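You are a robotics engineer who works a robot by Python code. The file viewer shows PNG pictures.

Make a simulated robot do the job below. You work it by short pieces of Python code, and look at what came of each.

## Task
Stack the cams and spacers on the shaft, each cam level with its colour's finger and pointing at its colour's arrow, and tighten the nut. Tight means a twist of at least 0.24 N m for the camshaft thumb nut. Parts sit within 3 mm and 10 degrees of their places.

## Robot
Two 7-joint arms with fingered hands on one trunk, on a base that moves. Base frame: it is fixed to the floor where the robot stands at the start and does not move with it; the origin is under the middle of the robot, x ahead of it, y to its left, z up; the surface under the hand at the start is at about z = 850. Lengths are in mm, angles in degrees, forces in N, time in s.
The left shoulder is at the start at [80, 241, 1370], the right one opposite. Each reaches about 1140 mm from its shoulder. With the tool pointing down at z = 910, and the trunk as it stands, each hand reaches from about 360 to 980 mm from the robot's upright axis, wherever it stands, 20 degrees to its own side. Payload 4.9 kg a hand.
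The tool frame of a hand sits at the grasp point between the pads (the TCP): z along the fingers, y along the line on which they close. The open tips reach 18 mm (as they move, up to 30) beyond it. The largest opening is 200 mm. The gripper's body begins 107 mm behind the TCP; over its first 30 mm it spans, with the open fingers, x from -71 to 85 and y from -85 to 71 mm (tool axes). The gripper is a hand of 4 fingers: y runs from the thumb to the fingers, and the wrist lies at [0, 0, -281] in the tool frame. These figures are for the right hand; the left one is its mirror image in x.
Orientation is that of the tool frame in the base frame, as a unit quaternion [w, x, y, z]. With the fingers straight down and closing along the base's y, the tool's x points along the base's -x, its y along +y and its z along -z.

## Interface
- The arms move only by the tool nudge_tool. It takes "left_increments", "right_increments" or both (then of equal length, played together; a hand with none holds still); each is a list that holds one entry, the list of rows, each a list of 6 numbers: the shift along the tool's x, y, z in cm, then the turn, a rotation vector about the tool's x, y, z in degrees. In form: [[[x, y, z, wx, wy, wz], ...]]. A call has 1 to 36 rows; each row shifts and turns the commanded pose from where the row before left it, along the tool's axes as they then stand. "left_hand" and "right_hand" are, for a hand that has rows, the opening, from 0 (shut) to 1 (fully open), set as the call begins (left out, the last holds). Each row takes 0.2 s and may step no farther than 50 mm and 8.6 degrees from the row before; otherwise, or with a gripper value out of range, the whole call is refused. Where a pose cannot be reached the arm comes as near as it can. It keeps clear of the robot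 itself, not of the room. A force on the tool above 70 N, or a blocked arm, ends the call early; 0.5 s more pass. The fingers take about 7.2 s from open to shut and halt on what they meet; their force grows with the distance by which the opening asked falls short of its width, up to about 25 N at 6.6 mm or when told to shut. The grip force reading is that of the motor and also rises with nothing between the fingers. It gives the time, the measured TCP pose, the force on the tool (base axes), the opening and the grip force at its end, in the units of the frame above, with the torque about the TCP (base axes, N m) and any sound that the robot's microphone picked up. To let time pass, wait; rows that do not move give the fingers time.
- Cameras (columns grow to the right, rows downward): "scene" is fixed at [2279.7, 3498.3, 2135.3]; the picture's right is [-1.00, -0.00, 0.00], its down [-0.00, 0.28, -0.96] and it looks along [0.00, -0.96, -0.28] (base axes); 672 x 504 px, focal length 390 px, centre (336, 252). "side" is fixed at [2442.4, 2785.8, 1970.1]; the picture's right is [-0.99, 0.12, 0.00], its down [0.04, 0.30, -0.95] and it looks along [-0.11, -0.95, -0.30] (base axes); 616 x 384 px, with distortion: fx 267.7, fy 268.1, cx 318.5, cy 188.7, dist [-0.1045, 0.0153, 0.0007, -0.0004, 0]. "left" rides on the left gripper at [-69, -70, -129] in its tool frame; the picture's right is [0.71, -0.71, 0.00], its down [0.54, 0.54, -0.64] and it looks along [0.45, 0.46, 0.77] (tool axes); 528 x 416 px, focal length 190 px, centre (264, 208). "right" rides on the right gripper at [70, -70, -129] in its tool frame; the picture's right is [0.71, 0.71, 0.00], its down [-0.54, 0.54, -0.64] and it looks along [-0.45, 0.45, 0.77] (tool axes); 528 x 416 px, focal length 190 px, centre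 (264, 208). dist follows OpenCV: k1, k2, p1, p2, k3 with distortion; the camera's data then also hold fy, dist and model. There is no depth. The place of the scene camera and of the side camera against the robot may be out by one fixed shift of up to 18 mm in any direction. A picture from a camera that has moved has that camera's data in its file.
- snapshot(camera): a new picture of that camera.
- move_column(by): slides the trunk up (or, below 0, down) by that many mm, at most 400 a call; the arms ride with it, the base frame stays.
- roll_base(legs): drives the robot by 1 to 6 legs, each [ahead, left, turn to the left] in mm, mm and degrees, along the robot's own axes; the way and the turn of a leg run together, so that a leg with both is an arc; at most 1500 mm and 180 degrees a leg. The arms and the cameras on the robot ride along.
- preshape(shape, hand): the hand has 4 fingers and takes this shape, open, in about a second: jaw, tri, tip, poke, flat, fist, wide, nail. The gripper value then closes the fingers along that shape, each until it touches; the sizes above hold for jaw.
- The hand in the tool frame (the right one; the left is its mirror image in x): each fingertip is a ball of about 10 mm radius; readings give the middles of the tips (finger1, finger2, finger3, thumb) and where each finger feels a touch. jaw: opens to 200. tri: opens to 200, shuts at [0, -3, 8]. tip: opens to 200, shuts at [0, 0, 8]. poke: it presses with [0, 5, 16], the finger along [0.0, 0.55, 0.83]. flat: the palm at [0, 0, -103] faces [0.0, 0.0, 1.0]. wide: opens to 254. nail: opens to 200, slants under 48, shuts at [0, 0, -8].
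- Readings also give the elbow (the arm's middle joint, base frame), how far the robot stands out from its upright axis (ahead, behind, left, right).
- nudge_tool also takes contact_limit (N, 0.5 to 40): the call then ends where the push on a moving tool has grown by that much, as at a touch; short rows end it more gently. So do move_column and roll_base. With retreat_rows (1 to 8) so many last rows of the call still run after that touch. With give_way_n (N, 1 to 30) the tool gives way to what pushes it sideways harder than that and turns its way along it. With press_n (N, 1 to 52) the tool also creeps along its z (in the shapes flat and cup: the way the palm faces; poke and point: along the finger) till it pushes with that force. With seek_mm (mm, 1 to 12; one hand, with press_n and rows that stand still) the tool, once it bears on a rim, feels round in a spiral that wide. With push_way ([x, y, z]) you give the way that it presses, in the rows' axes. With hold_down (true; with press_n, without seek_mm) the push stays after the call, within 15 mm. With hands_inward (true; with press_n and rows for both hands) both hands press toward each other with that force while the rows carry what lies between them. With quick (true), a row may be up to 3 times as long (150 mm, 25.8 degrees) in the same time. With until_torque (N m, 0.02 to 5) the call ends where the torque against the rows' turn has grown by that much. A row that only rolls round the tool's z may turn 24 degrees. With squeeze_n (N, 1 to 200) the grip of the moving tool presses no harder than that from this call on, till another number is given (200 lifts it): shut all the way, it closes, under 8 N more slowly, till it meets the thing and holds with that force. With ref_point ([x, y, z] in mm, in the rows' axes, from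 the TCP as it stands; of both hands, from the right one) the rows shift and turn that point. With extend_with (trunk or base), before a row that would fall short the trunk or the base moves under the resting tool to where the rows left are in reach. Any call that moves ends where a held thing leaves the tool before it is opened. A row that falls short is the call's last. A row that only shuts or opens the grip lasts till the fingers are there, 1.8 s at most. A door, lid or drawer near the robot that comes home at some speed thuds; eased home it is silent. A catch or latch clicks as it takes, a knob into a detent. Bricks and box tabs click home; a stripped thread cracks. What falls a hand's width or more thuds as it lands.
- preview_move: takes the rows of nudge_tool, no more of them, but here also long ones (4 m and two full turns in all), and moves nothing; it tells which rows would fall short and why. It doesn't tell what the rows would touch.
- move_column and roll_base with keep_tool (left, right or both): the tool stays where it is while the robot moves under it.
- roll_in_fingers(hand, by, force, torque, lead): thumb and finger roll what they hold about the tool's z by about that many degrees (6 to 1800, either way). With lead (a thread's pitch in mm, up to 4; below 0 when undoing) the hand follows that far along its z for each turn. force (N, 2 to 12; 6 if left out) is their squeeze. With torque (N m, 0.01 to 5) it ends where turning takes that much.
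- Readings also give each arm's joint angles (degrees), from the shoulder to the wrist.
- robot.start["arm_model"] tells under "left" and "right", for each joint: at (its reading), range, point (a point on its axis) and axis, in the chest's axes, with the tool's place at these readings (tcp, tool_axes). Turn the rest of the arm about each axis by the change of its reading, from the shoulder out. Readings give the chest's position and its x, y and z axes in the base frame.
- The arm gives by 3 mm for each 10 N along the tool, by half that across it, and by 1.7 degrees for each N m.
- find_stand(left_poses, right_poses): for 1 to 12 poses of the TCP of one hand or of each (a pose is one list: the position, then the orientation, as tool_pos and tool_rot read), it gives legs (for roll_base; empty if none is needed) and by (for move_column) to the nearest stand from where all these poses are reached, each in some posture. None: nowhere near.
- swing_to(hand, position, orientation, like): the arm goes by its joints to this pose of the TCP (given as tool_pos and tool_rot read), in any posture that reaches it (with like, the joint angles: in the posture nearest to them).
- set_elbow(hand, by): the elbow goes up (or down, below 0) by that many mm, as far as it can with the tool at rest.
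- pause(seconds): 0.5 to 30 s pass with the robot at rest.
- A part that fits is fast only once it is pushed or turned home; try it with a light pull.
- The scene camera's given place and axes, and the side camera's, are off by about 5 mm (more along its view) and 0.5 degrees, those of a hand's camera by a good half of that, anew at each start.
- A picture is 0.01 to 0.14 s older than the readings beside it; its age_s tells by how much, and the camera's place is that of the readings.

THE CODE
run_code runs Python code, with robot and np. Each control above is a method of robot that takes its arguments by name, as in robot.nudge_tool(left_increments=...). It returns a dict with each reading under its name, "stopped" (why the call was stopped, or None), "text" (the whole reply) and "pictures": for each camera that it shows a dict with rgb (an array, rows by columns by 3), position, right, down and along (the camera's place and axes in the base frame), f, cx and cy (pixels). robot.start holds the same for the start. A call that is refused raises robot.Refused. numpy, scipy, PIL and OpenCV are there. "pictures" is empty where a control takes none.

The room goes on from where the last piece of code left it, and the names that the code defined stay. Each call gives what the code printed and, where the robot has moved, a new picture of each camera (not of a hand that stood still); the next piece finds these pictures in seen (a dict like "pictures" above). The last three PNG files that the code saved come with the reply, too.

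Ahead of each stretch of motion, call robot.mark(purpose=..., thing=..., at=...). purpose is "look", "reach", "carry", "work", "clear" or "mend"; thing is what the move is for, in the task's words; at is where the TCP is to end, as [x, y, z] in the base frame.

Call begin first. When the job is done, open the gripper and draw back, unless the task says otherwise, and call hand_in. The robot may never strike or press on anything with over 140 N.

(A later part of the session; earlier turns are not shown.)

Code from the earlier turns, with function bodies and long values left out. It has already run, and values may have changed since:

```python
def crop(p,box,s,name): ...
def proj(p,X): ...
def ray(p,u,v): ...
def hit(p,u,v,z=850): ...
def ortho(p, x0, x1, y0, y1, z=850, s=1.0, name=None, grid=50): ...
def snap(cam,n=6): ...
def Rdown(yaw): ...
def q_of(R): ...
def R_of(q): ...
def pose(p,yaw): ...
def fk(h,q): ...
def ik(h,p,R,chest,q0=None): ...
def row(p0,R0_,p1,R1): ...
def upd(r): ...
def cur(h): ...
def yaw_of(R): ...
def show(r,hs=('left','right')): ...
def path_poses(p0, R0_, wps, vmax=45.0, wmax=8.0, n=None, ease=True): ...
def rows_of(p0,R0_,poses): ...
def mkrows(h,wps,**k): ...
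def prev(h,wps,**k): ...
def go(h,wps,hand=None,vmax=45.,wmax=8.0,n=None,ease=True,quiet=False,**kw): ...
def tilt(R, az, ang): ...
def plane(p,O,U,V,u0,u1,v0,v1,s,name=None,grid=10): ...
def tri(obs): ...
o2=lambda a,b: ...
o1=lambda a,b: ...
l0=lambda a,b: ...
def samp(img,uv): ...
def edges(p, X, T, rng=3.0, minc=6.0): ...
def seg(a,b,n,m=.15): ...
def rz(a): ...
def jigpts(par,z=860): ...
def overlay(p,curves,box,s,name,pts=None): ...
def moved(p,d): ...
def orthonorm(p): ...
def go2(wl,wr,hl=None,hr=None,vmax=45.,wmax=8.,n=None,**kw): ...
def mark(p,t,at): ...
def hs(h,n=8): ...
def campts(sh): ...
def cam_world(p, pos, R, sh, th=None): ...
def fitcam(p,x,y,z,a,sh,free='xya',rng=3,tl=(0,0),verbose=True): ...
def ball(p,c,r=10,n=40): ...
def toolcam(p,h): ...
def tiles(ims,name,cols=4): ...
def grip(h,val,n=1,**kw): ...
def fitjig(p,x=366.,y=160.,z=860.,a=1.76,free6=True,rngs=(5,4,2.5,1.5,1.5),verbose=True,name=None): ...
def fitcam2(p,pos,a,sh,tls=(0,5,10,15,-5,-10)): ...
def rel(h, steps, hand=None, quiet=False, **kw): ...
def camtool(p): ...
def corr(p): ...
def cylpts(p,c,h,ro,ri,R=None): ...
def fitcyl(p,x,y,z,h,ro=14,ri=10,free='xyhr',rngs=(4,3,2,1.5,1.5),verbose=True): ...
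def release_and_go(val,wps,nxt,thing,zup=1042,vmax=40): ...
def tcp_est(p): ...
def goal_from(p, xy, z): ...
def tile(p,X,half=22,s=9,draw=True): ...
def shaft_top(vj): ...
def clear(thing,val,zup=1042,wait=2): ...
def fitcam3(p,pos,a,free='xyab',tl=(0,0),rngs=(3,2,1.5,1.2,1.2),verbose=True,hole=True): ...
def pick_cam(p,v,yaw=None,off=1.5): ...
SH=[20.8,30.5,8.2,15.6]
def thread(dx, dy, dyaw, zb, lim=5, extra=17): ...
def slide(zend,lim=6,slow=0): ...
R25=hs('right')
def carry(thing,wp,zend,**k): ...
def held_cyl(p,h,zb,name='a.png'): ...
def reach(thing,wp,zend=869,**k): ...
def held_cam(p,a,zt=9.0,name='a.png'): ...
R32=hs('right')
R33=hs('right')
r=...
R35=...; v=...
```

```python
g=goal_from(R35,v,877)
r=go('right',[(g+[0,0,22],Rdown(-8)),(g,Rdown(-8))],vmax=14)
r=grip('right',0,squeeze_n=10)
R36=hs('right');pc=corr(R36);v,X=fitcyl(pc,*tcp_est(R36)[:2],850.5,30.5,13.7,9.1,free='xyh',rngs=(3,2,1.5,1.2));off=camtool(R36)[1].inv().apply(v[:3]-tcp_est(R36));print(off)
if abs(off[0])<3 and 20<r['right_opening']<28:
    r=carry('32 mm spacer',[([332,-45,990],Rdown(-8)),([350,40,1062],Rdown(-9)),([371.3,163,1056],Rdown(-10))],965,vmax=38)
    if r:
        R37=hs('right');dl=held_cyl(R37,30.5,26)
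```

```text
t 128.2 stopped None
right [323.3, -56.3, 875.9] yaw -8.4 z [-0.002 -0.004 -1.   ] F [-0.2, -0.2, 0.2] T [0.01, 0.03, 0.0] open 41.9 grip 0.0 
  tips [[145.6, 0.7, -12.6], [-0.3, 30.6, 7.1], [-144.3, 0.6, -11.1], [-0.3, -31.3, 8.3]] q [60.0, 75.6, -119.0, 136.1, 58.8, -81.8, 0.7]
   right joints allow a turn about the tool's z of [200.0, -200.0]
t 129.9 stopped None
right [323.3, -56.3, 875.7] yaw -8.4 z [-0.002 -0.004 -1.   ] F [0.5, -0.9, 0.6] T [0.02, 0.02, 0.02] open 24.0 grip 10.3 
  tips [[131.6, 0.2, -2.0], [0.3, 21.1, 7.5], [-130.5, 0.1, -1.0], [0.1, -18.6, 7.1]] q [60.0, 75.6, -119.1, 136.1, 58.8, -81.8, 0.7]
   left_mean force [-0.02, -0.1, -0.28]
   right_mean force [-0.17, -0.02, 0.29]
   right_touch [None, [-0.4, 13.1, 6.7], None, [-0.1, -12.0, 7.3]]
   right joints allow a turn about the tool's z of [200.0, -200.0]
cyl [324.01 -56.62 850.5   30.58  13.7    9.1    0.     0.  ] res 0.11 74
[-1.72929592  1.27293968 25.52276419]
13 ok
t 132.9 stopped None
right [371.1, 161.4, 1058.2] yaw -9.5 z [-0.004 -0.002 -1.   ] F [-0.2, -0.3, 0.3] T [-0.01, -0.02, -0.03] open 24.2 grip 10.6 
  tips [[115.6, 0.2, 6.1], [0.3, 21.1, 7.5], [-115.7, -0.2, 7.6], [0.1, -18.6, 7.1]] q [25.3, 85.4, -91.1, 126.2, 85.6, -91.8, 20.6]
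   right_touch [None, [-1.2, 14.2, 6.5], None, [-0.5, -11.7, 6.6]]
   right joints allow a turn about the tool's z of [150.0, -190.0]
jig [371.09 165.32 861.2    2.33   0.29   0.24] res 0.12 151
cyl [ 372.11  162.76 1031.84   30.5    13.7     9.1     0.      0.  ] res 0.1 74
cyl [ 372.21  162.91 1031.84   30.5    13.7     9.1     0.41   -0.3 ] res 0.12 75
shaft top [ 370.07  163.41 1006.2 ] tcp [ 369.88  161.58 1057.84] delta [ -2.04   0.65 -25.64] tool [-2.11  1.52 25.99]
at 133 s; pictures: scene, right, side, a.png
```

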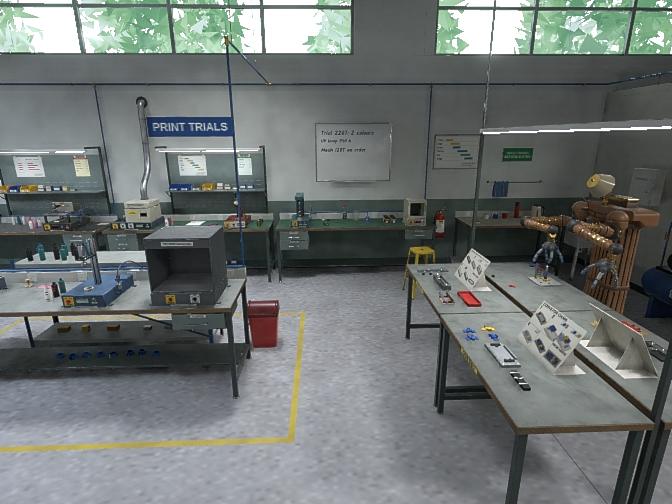

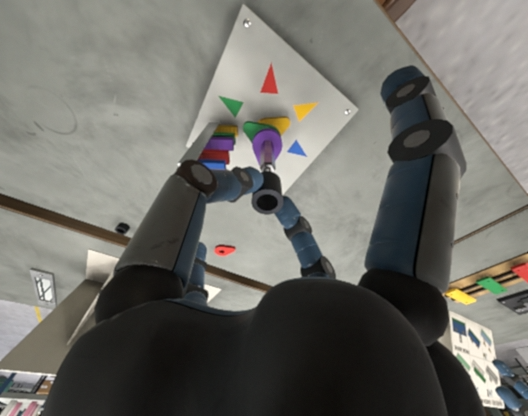

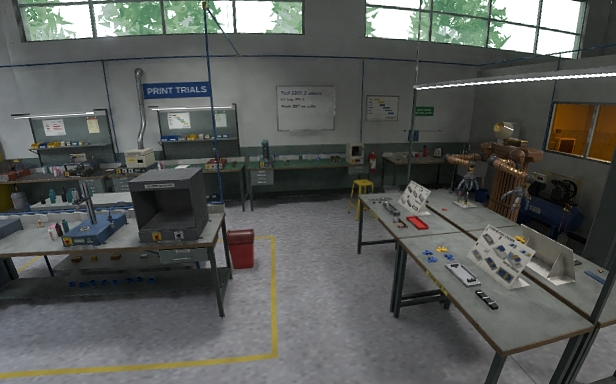

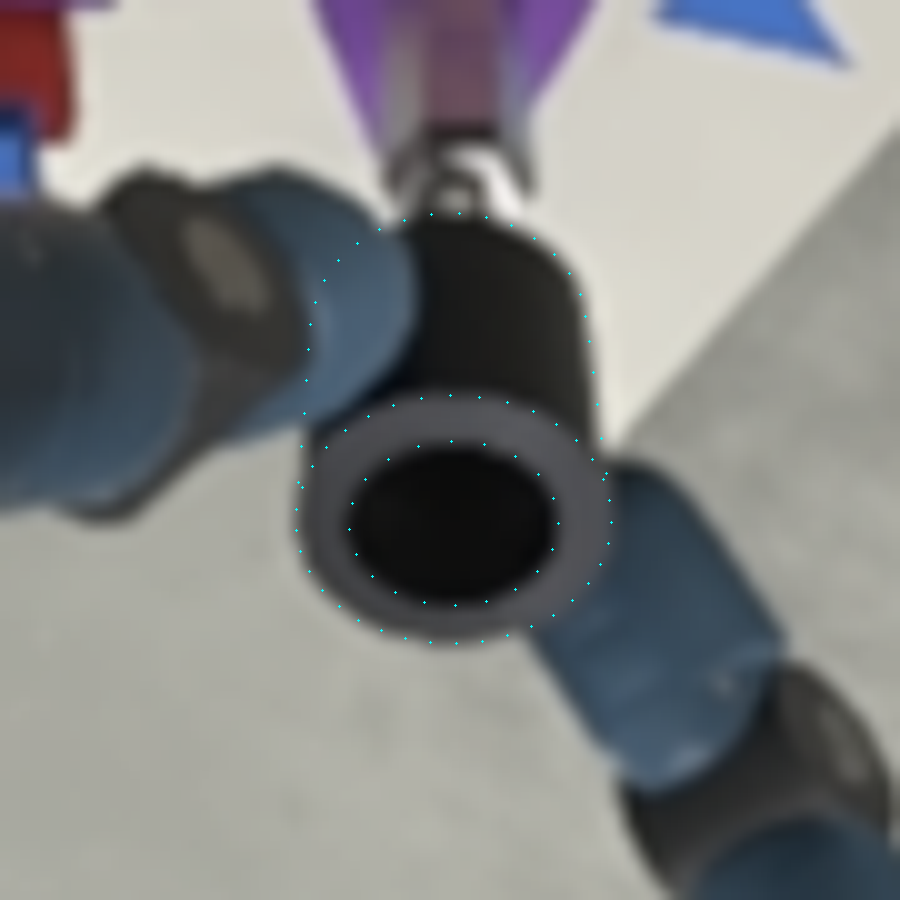

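```python
r=thread(-1.7,.8,0,26)
if r['stopped'] is None: r=slide(967,lim=5)
R38=hs('right');overlay(R38,[],(150,100,360,300),5,'a.png')
pc=corr(R37);vr,X=fitcam(pc,716,262,860.5,139,SH,'xya',rng=2)
pc=corr(R37);c=hit(pc,122,228,858);print(c);v16,X=fitcyl(pc,c[0],c[1],850.5,16,13.7,9.1,free='xyh',rngs=(2,1.5,1.2))
```

```text
t 136.2 stopped None
right [368.3, 163.3, 1011.2] yaw -9.5 z [ 0.     0.004 -1.   ] F [3.6, -2.3, 1.2] T [-0.01, -0.03, -0.02] open 23.7 grip 10.3 
  tips [[114.7, 0.3, 5.7], [-2.0, 20.6, 7.8], [-115.7, -0.2, 7.6], [-0.6, -18.6, 7.4]] q [25.3, 81.9, -96.5, 125.6, 79.4, -89.4, 20.6]
   right_touch [None, [-3.0, 14.1, 7.3], None, [0.0, -11.8, 8.7]]
   right joints allow a turn about the tool's z of [160.0, -190.0]
t 138.4 stopped None
right [368.3, 162.8, 966.2] yaw -9.4 z [-0.002  0.004 -1.   ] F [1.7, 0.2, -0.7] T [0.03, 0.06, 0.02] open 24.0 grip 10.4 
  tips [[114.7, 0.3, 5.7], [0.2, 20.7, 7.2], [-115.7, -0.2, 7.6], [0.4, -19.2, 6.9]] q [25.6, 78.7, -100.8, 124.0, 74.5, -87.4, 19.5]
   right_touch [None, [-0.3, 14.5, 6.7], None, [0.4, -11.8, 6.6]]
   right joints allow a turn about the tool's z of [160.0, -190.0]
[711.86 258.83 860.5  139.8    0.     0.    20.8   30.5    8.2   15.6 ] res 0.15 84
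[776.36871031  12.45868769 858.        ]
cyl [778.93  13.63 850.5   13.02  13.7    9.1    0.     0.  ] res 0.36 65
at 138 s; pictures: scene, right, side, a.png
```

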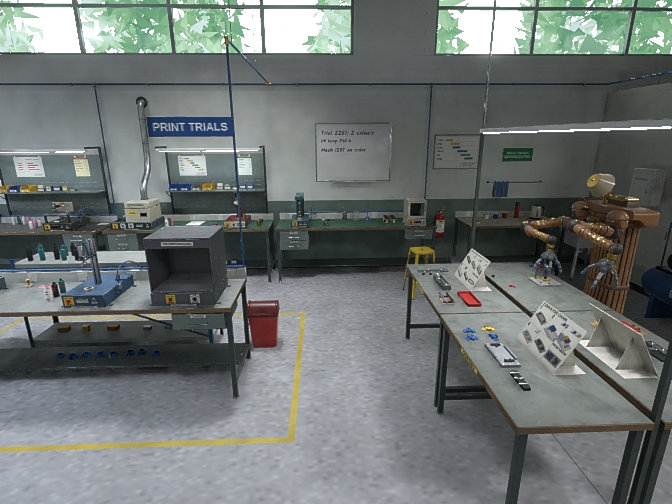

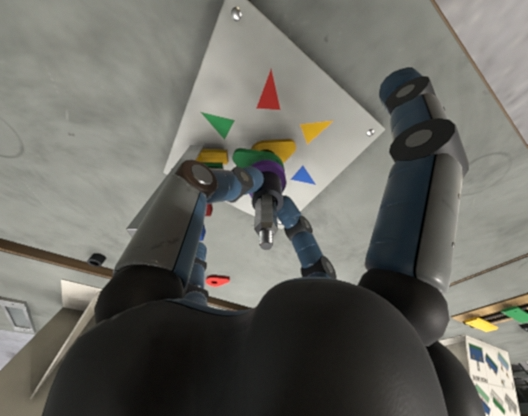

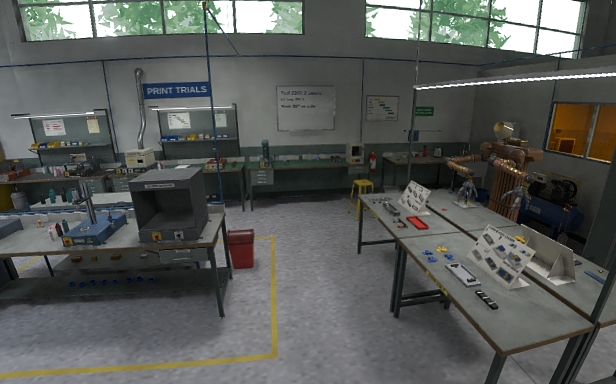

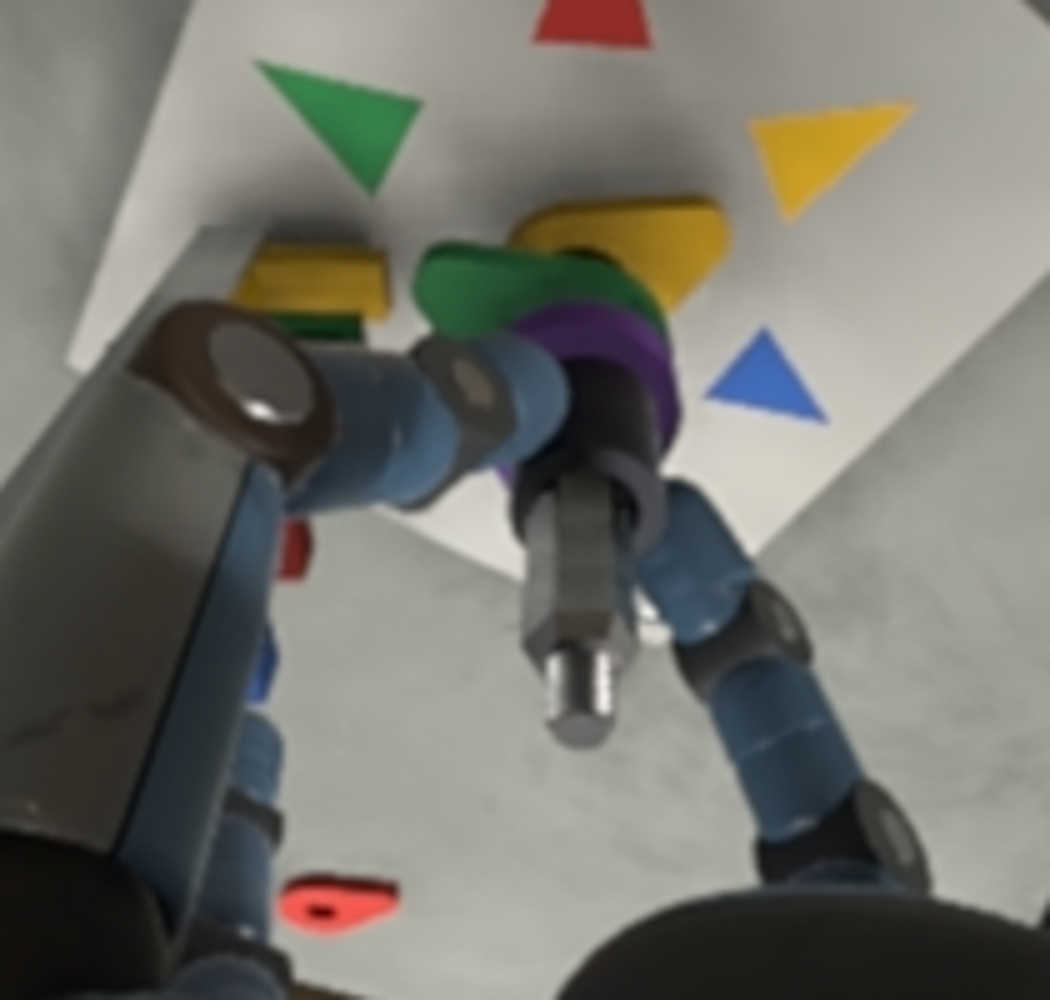

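```python
r=clear('32 mm spacer',0.30)
R39=hs('right')
r=reach('red cam',[([580,222,1025],Rdown(-6)),([700,256,945],Rdown(-4)),([712,260,900],Rdown(-3.5))])
if r:
    R40=hs('right');pc=corr(R40);vp,X=fitcam(pc,713,260,860.5,139.5,SH,'xya',rng=4);vp3,X3=fitcam3(pc,vp[:3],vp[3]);print(tcp_est(R40));tiles([tile(pc,X,40,8),tile(pc,X3,40,8)],'a.png')
```

```text
t 141.2 stopped None
right [366.4, 163.7, 1041.9] yaw -9.8 z [-0.    -0.004 -1.   ] F [-0.1, 0.7, 0.5] T [0.01, 0.0, -0.01] open 60.8 grip 0.1 
  tips [[146.7, 0.0, -13.5], [0.1, 38.5, 8.0], [-145.0, -0.5, -13.1], [-0.1, -38.9, 7.9]] q [24.9, 83.9, -93.3, 126.3, 82.9, -91.2, 21.6]
   right joints allow a turn about the tool's z of [150.0, -190.0]
t 144.7 stopped None
right [711.6, 260.1, 900.1] yaw -3.6 z [ 0.002 -0.002 -1.   ] F [0.3, -0.1, 0.1] T [0.02, -0.03, -0.01] open 60.8 grip 0.0 
  tips [[146.7, 0.0, -13.5], [0.1, 38.5, 8.0], [-145.0, -0.5, -13.1], [-0.1, -38.9, 7.9]] q [-4.4, 77.2, -92.8, 44.2, 82.5, -78.4, -36.4]
   right joints allow a turn about the tool's z of [210.0, -130.0]
[719.38 257.17 860.5  136.8    0.     0.    20.8   30.5    8.2   15.6 ] res 0.11 108
cam [719.75 257.18 860.5  136.83   0.     0.    -0.6   -0.56] res 0.11 132 tool [-6.58 -1.81 39.6 ]
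[713.0774142  259.47311642 900.0598839 ]
at 145 s; pictures: scene, right, side, a.png
```

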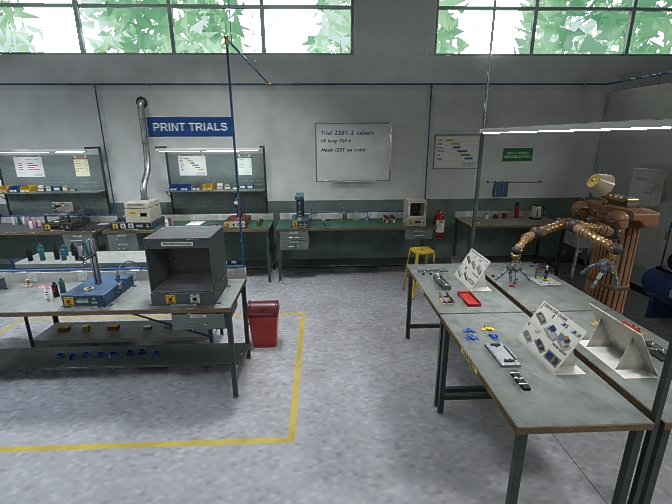

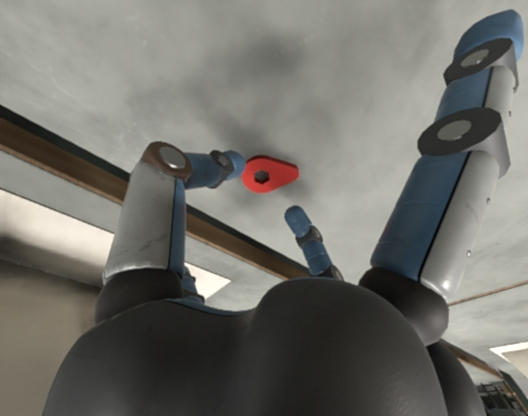

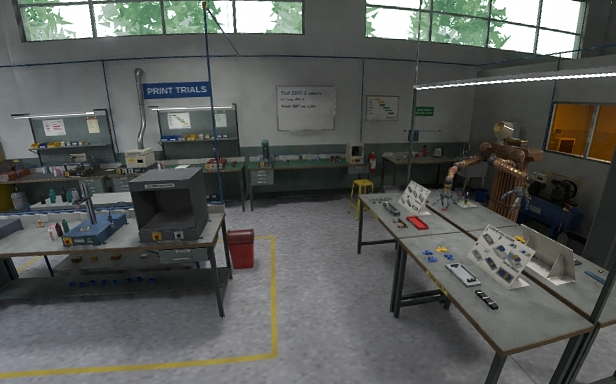

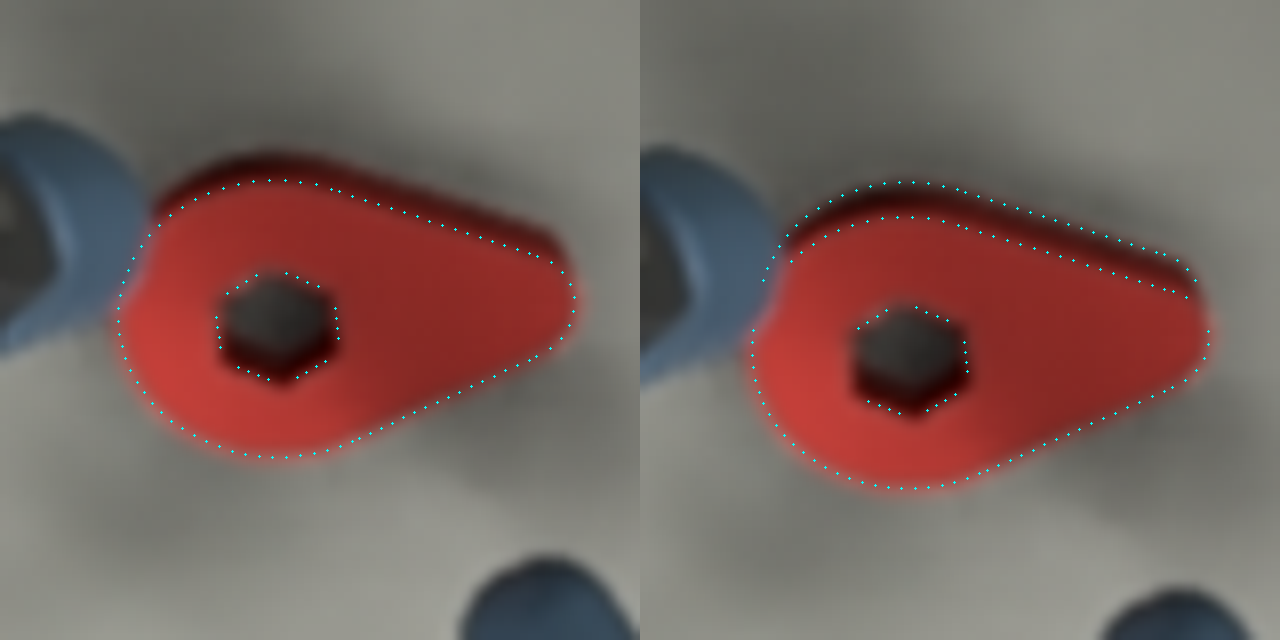

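```python
r=pick_cam(R40,vp,yaw=-6.5,off=1.2)
if r['stopped'] and r['right_tool_pos'][2]<872.5:
    r=grip('right',0,squeeze_n=10)
    R41=hs('right');pc=corr(R41);t,Rw=camtool(R41);v,X=fitcam3(pc,t+Rw.apply([-.5,-.5,9]),137);rl_=v[3]-yaw_of(Rw);print('rel',rl_)
    if 36<r['right_opening']<44 and abs(rl_-143)<4:
        r=carry('red cam',[([680,250,965],Rdown(10)),([540,210,1048],Rdown(40)),([371,163.5,1048],Rdown(212.2-rl_))],988)
        if r:
            R42=hs('right');dl,v=held_cam(R42,212)
```

```text
t 147.3 stopped stopped in row 11 (right hand): the force on the tool changed by as much as was asked; the commanded pose now lies on the row's line, as far along as the tool got
right [719.9, 258.8, 869.2] yaw -6.5 z [ 0.  0. -1.] F [-0.1, -0.5, 3.8] T [-0.05, 0.01, -0.01] open 58.7 grip 0.1 
  tips [[146.7, 0.0, -13.5], [0.1, 38.5, 8.0], [-145.0, -0.5, -13.1], [-0.1, -38.9, 7.9]] q [-7.5, 74.8, -91.7, 36.9, 82.0, -76.6, -37.6]
   right_touch [None, [-0.1, 36.7, 19.0], None, [-0.6, -39.9, 19.1]]
   right joints allow a turn about the tool's z of [210.0, -130.0]
   stopped in row 11 (right hand) the force on the tool changed by as much as was asked; the commanded pose now lies on the row's line, as far along as the tool got
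t 149.0 stopped None
right [720.1, 258.5, 868.7] yaw -6.5 z [ 0.  0. -1.] F [0.2, 0.0, 2.2] T [-0.1, -0.03, 0.01] open 39.5 grip 5.0 
  tips [[132.2, -1.0, -1.7], [0.0, 29.2, 7.8], [-131.8, 0.1, -2.6], [0.2, -27.8, 7.6]] q [-7.5, 74.8, -91.7, 36.8, 82.0, -76.6, -37.6]
   left_mean force [0.1, -0.2, 0.09]
   right_mean force [0.0, -0.24, 2.9]
   right_touch [None, [0.8, 22.1, 9.3], None, [0.3, -22.7, 11.7]]
   right joints allow a turn about the tool's z of [210.0, -130.0]
cam [718.92 258.13 858.8  137.47   0.     0.    -0.47  -0.44] res 0.11 122 tool [-0.4   0.47  9.  ]
rel 144.01174950332782
14 ok
t 153.1 stopped None
right [370.2, 161.3, 1048.9] yaw 68.2 z [-0.004  0.002 -1.   ] F [0.2, 0.1, 0.1] T [0.03, 0.0, 0.03] open 38.6 grip 4.3 
  tips [[123.2, -0.5, 3.0], [-1.7, 28.3, 7.8], [-121.5, -0.3, 3.3], [0.2, -27.8, 7.6]] q [25.4, 86.2, -93.1, 126.3, 84.9, -89.5, -56.9]
   right_touch [None, [1.2, 21.8, 9.7], None, [0.7, -21.1, 9.6]]
   right joints allow a turn about the tool's z of [230.0, -110.0]
jig [369.19 163.72 860.81   2.24  -0.28   0.13] res 0.1 138
cam [ 370.08  161.35 1037.9   212.52    0.      0.     -0.84    0.71] res 0.19 124 tool [-0.43 -0.07  9.  ]
cam [ 370.    160.98 1037.9   211.77   -2.89    1.38   -0.96    0.19] res 0.11 122 tool [-0.06 -0.13  9.  ]
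shaft top [ 370.17  162.85 1005.8 ] tcp [ 369.88  160.94 1046.9 ] delta [  0.09   1.51 -32.1 ] rel 144.4
at 153 s; pictures: scene, right, side, a.png
```

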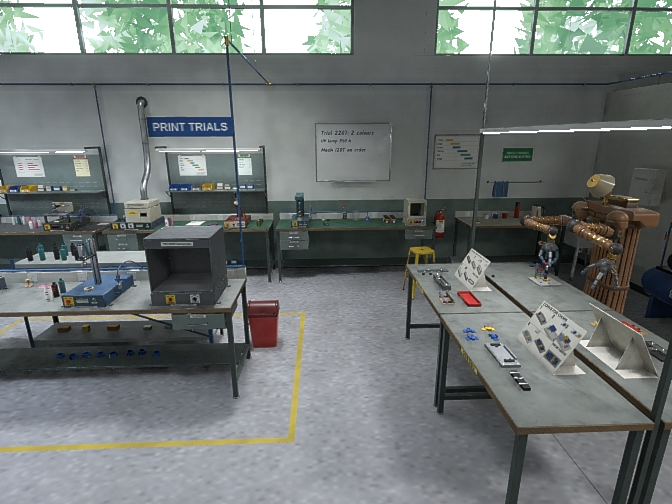

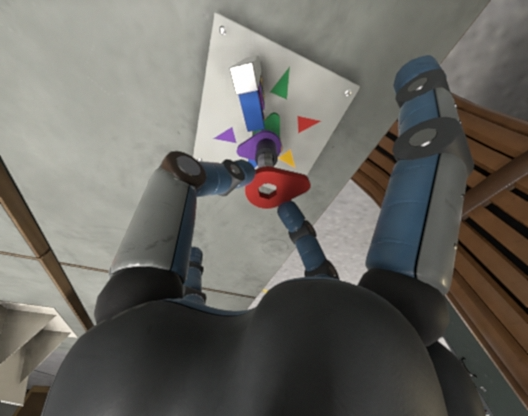

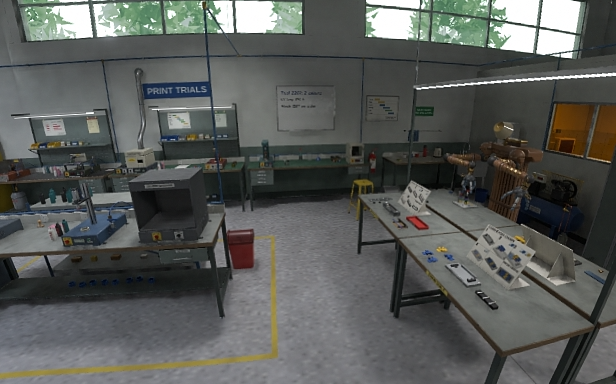

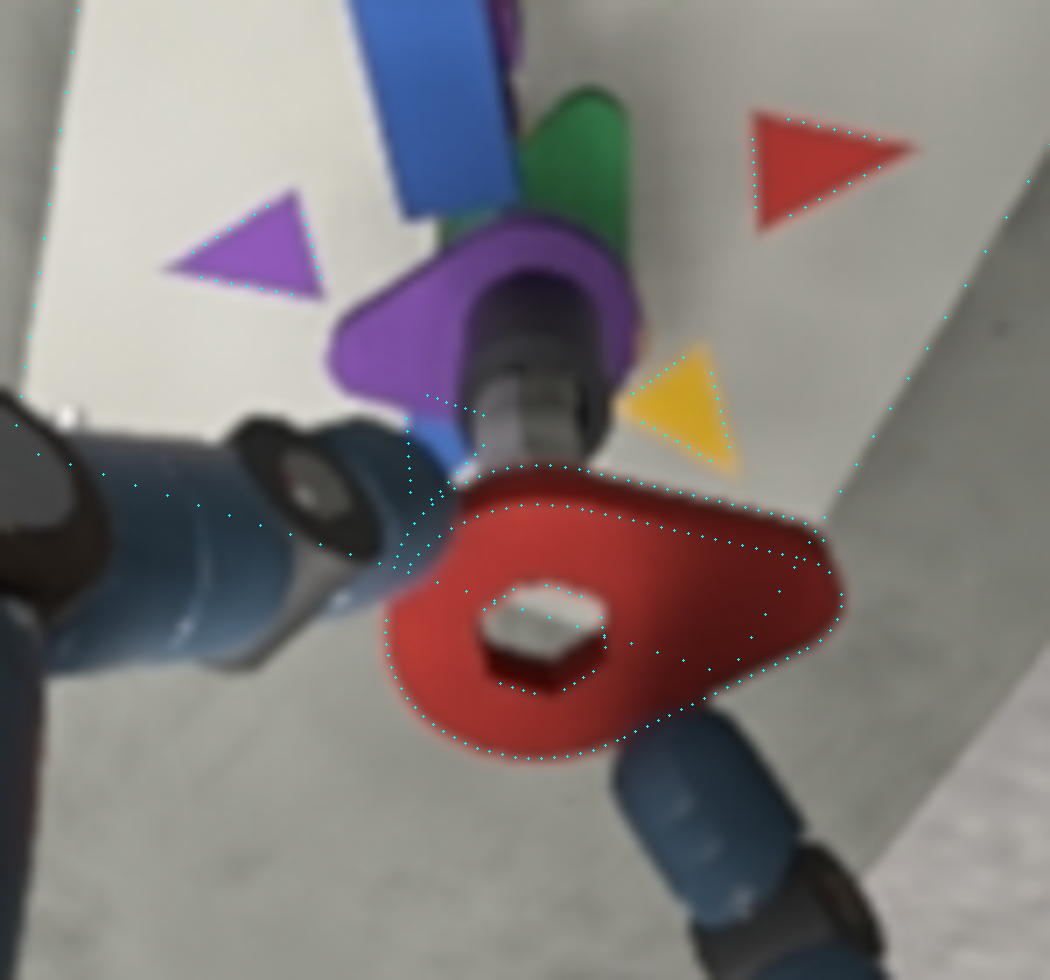

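```python
r=thread(.2,1.4,0,19.5)
if r['stopped'] is None: r=slide(992,lim=5,slow=4)
R43=hs('right');overlay(R43,[],(150,100,360,300),5,'a.png')
```

```text
t 156.2 stopped None
right [370.0, 164.6, 1002.6] yaw 68.2 z [-0.002  0.003 -1.   ] F [0.1, 0.1, -0.3] T [0.03, -0.01, -0.01] open 39.0 grip 4.4 
  tips [[123.2, -0.5, 3.0], [-0.3, 29.0, 8.5], [-124.0, 0.6, 1.8], [-0.1, -29.2, 7.5]] q [25.1, 83.0, -97.5, 125.0, 79.7, -87.7, -57.3]
   right_touch [None, [1.5, 21.3, 10.1], None, [-0.3, -20.7, 10.3]]
   right joints allow a turn about the tool's z of [240.0, -110.0]
t 158.4 stopped stopped in row 7 (right hand): the force on the tool changed by as much as was asked; the commanded pose now lies on the row's line, as far along as the tool got
right [370.7, 165.2, 987.8] yaw 68.2 z [-0.001  0.002 -1.   ] F [1.1, -0.7, 0.4] T [0.01, -0.06, 0.0] open 39.3 grip 8.4 
  tips [[115.8, 0.5, 5.5], [0.0, 27.7, 7.2], [-117.1, -0.4, 6.4], [-0.1, -27.1, 7.9]] q [25.1, 81.9, -99.0, 124.6, 77.9, -87.1, -57.5]
   right_touch [None, [2.5, 21.6, 9.4], None, [0.0, -21.2, 9.5]]
   right joints allow a turn about the tool's z of [240.0, -110.0]
   stopped in row 7 (right hand) the force on the tool changed by as much as was asked; the commanded pose now lies on the row's line, as far along as the tool got
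at 158 s; pictures: scene, right, side, a.png
```

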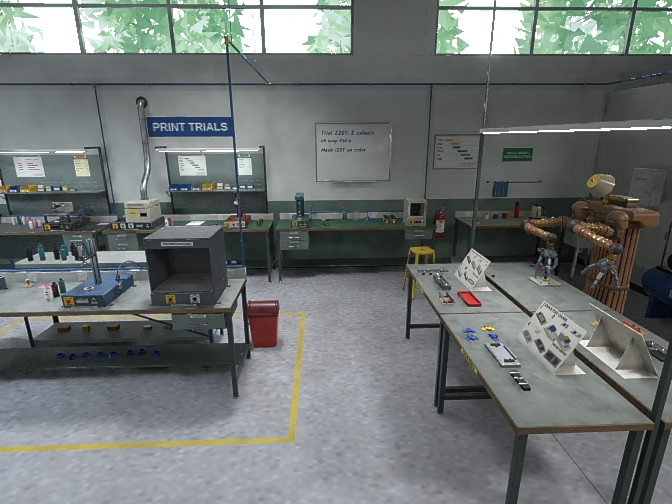

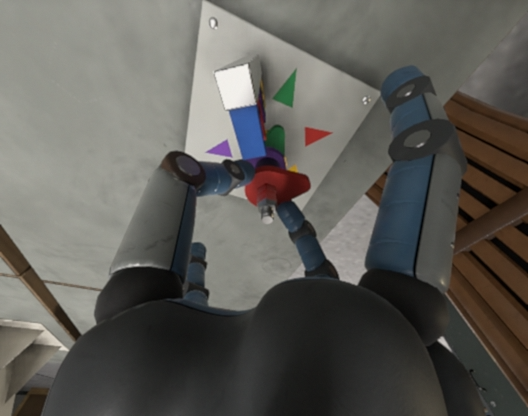

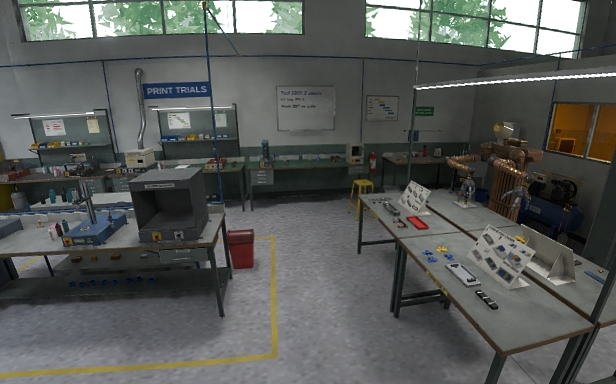

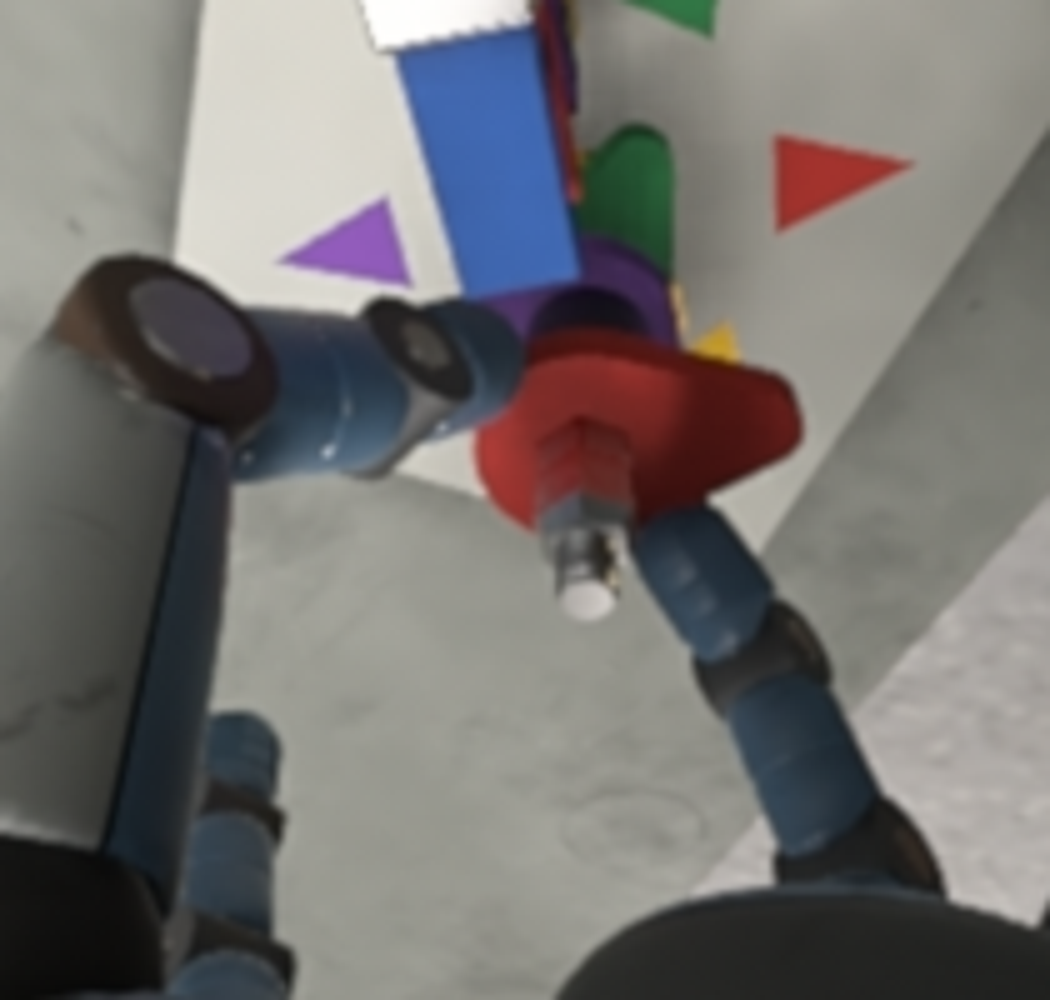

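```python
r=clear('red cam',0.25)
R44=hs('right')
r=reach('16 mm spacer',[([640,65,1030],Rdown(72)),([770,16,945],Rdown(75)),([782,11,903],Rdown(75))],hand=0.21)
if r:
    R45=hs('right');pc=corr(R45);v,X=fitcyl(pc,782,11,850.5,17,13.7,9.1,free='xyh',rngs=(5,3,2,1.5,1.2));tile(pc,X,30,10).save('a.png');print(tcp_est(R45))
```

```text
t 160.8 stopped None
right [369.6, 163.8, 1041.4] yaw 68.2 z [-0.002  0.003 -1.   ] F [0.9, -0.2, 0.9] T [0.04, 0.05, 0.02] open 50.6 grip 0.2 
  tips [[145.0, -0.7, -11.8], [-0.7, 36.1, 7.4], [-144.7, -0.1, -12.7], [0.0, -34.1, 8.1]] q [25.2, 84.8, -93.2, 126.0, 83.6, -90.3, -56.9]
   right joints allow a turn about the tool's z of [230.0, -110.0]
t 164.1 stopped None
right [784.2, 12.0, 906.2] yaw 75.0 z [ 0.005 -0.004 -1.   ] F [0.1, 0.7, -0.3] T [-0.02, -0.05, -0.03] open 41.9 grip 0.2 
  tips [[143.9, 0.1, -12.0], [0.5, 31.2, 8.2], [-145.5, 0.2, -13.2], [-0.1, -30.5, 8.3]] q [15.4, 77.8, -93.0, 47.5, 82.4, -79.2, -131.6]
   right joints allow a turn about the tool's z of [310.0, -30.0]
cyl [783.11  11.05 850.5   15.87  13.7    9.1    0.     0.  ] res 0.11 80
[784.61037509  12.33274679 906.06181856]
at 164 s; pictures: scene, right, side, a.png
```

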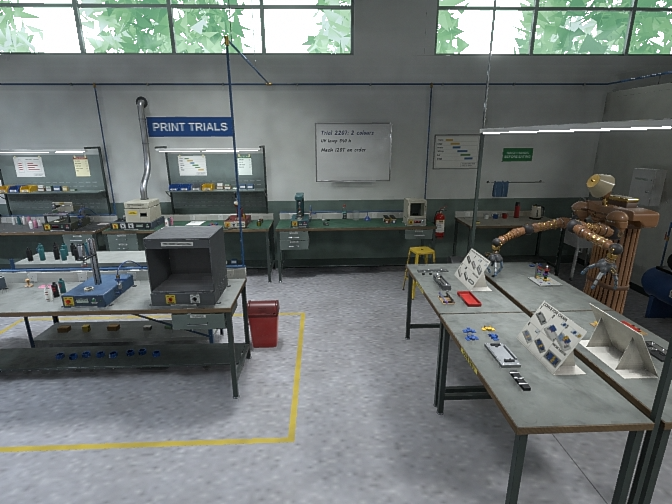

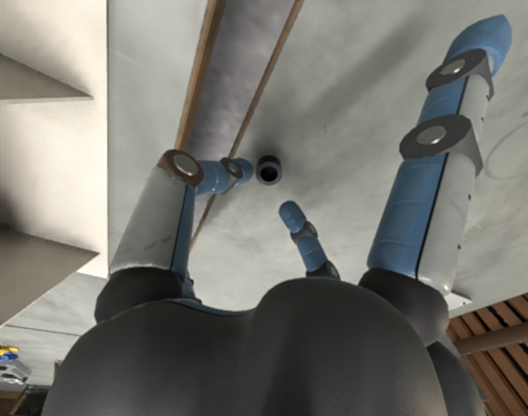

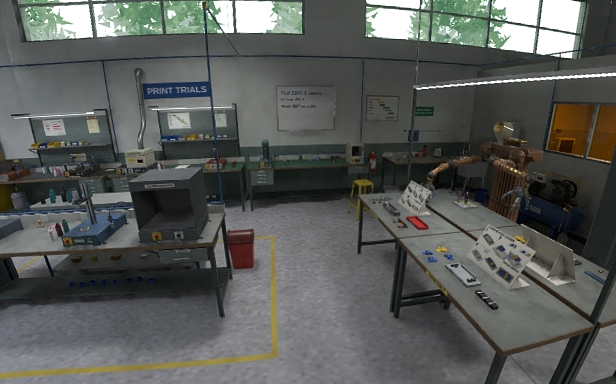

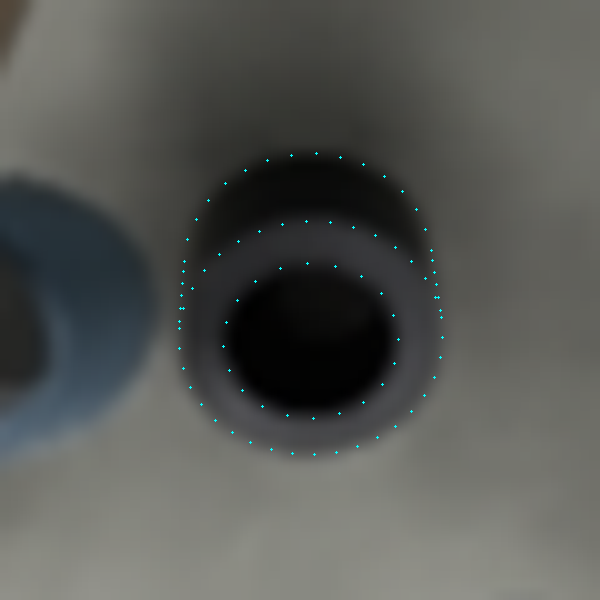

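```python
g=goal_from(R45,v,872)
r=go('right',[(g+[0,0,16],Rdown(75)),(g,Rdown(75))],vmax=12)
r=grip('right',0,squeeze_n=10)
R46=hs('right');pc=corr(R46);v,X=fitcyl(pc,*tcp_est(R46)[:2],850.5,16.5,13.7,9.1,free='xyh',rngs=(3,2,1.5,1.2));off=camtool(R46)[1].inv().apply(v[:3]-tcp_est(R46));print(off)
if abs(off[0])<3 and 20<r['right_opening']<28:
    zb=float(off[2])
    r=carry('16 mm spacer',[([735,28,970],Rdown(58)),([560,95,1050],Rdown(22)),([371,163.3,1050],Rdown(-10))],1000)
    if r:
        R47=hs('right');dl=held_cyl(R47,16.5,zb)
```

```text
t 165.9 stopped None
right [782.2, 10.0, 870.9] yaw 74.9 z [-0.003  0.    -1.   ] F [0.5, 0.2, -0.2] T [0.02, 0.01, 0.0] open 41.9 grip 0.1 
  tips [[143.9, 0.1, -12.0], [0.5, 31.2, 8.2], [-145.5, 0.2, -13.2], [-0.1, -30.5, 8.3]] q [13.9, 75.6, -94.0, 43.5, 82.9, -76.7, -133.8]
   right joints allow a turn about the tool's z of [310.0, -30.0]
t 167.4 stopped None
right [782.0, 10.0, 870.4] yaw 74.9 z [-0.006  0.001 -1.   ] F [-0.1, -1.0, -0.3] T [-0.01, -0.04, 0.0] open 23.5 grip 9.8 
  tips [[133.1, -0.6, -3.6], [-1.2, 21.4, 6.9], [-135.2, -0.6, -3.4], [-0.3, -19.6, 8.2]] q [14.0, 75.6, -94.0, 43.5, 82.9, -76.7, -133.8]
   left_mean force [0.16, 0.08, -0.23]
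   right_mean force [-0.25, -0.13, 0.17]
   right_touch [None, [-2.2, 13.3, 8.4], None, [1.1, -13.2, 8.1]]
   right joints allow a turn about the tool's z of [310.0, -30.0]
cyl [782.45  11.32 850.5   16.15  13.7    9.1    0.     0.  ] res 0.18 69
[-0.90428478  0.12786773 18.87413877]
15 ok
t 171.5 stopped None
right [367.8, 164.0, 1047.4] yaw -9.8 z [ 0.002 -0.002 -1.   ] F [-0.1, -0.1, -0.8] T [-0.03, 0.04, -0.03] open 22.9 grip 9.7 
  tips [[114.8, 0.3, 6.7], [0.3, 21.0, 7.3], [-115.5, 0.0, 6.0], [-0.3, -19.6, 8.2]] q [25.0, 83.1, -91.3, 126.4, 83.3, -93.2, 21.3]
   right_touch [None, [-0.3, 13.7, 7.7], None, [0.9, -13.1, 8.3]]
   right joints allow a turn about the tool's z of [150.0, -190.0]
jig [372.15 164.14 860.01   2.23   0.14   0.39] res 0.1 151
cyl [ 368.26  162.8  1026.75   16.5    13.7     9.1     0.      0.  ] res 0.24 69
cyl [ 368.72  162.88 1026.75   16.5    13.7     9.1     0.06   -1.75] res 0.18 71
shaft top [ 371.49  162.64 1005.  ] tcp [ 368.03  162.9  1045.63] delta [  3.23  -0.16 -21.75] tool [-0.18 -0.03 18.87]
at 172 s; pictures: scene, right, side, a.png
```

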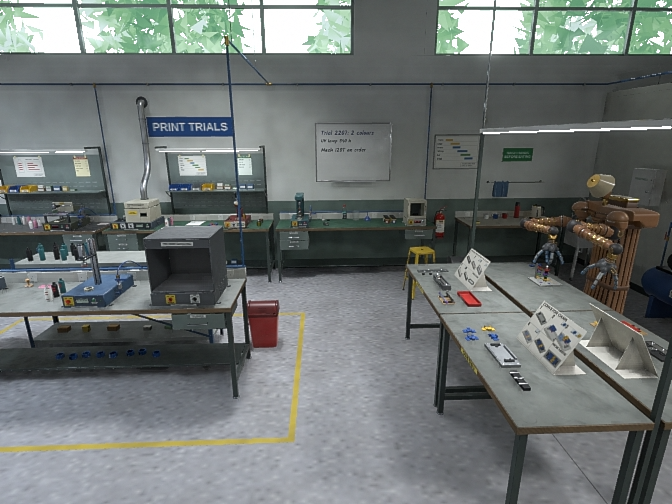

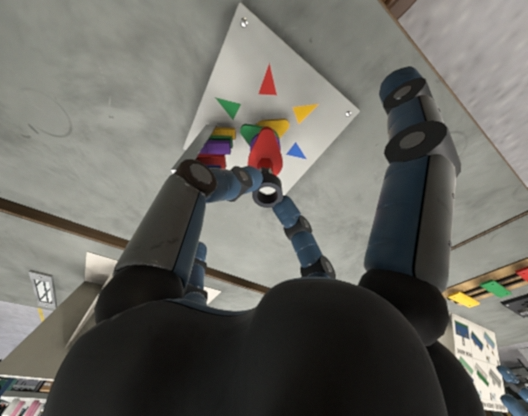

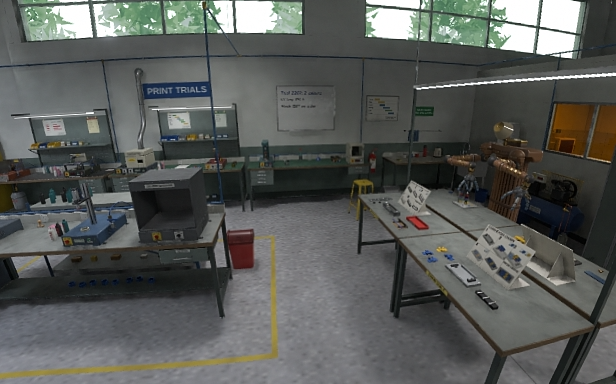

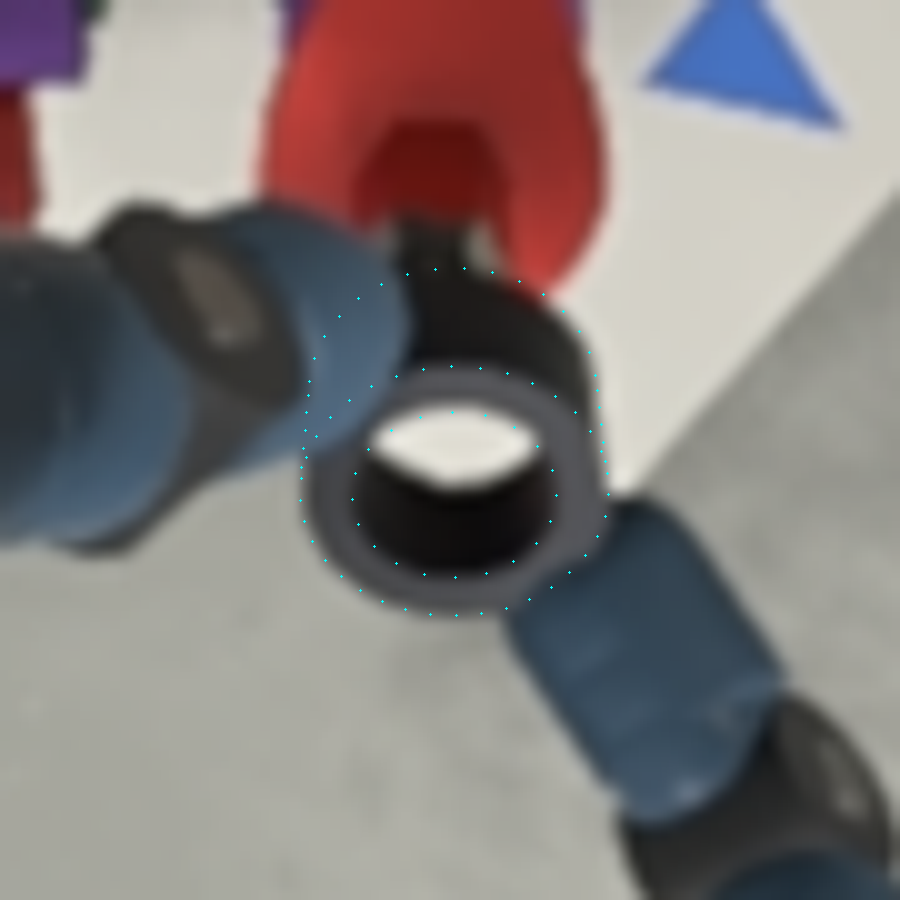

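```python
r=thread(3.0,-.3,0,19,extra=20)
R48=hs('right');overlay(R48,[],(150,100,360,300),5,'a.png')
p0,Rc=cur('right')
up=([p0[0],p0[1],1042],Rdown(-10))
prev('right',[up,([330,-120,1025],Rdown(-7)),([278,-282,945],Rdown(-4)),([272,-300,900],Rdown(-3)),([272,-300,867],Rdown(-3))])
pc=corr(R25);ortho(pc,205,265,-200,-140,z=862.5,s=14,name='b.png',grid=5)
crop(R25,(345,120,415,190),12,'c.png')
```

```text
t 174.7 stopped None
right [372.1, 162.0, 1001.9] yaw -9.8 z [ 0.002 -0.002 -1.   ] F [-1.2, 0.4, -0.6] T [0.0, 0.04, 0.01] open 23.0 grip 9.8 
  tips [[114.8, 0.3, 6.7], [0.3, 21.0, 7.3], [-115.5, 0.0, 6.0], [-0.3, -19.6, 8.2]] q [25.5, 80.1, -96.2, 124.9, 78.0, -90.7, 19.9]
   right_touch [None, [-1.1, 13.6, 7.6], None, [1.8, -13.0, 8.6]]
   right joints allow a turn about the tool's z of [160.0, -190.0]
16 rows: every row is in reach
right fingertips at the last pose, as now bent (base frame): [[158.0, -293.0, 859.0], [274.0, -278.0, 858.0], [388.0, -305.0, 861.0], [272.0, -319.0, 858.0]]
at 175 s; pictures: scene, right, side, a.png, b.png, c.png
```

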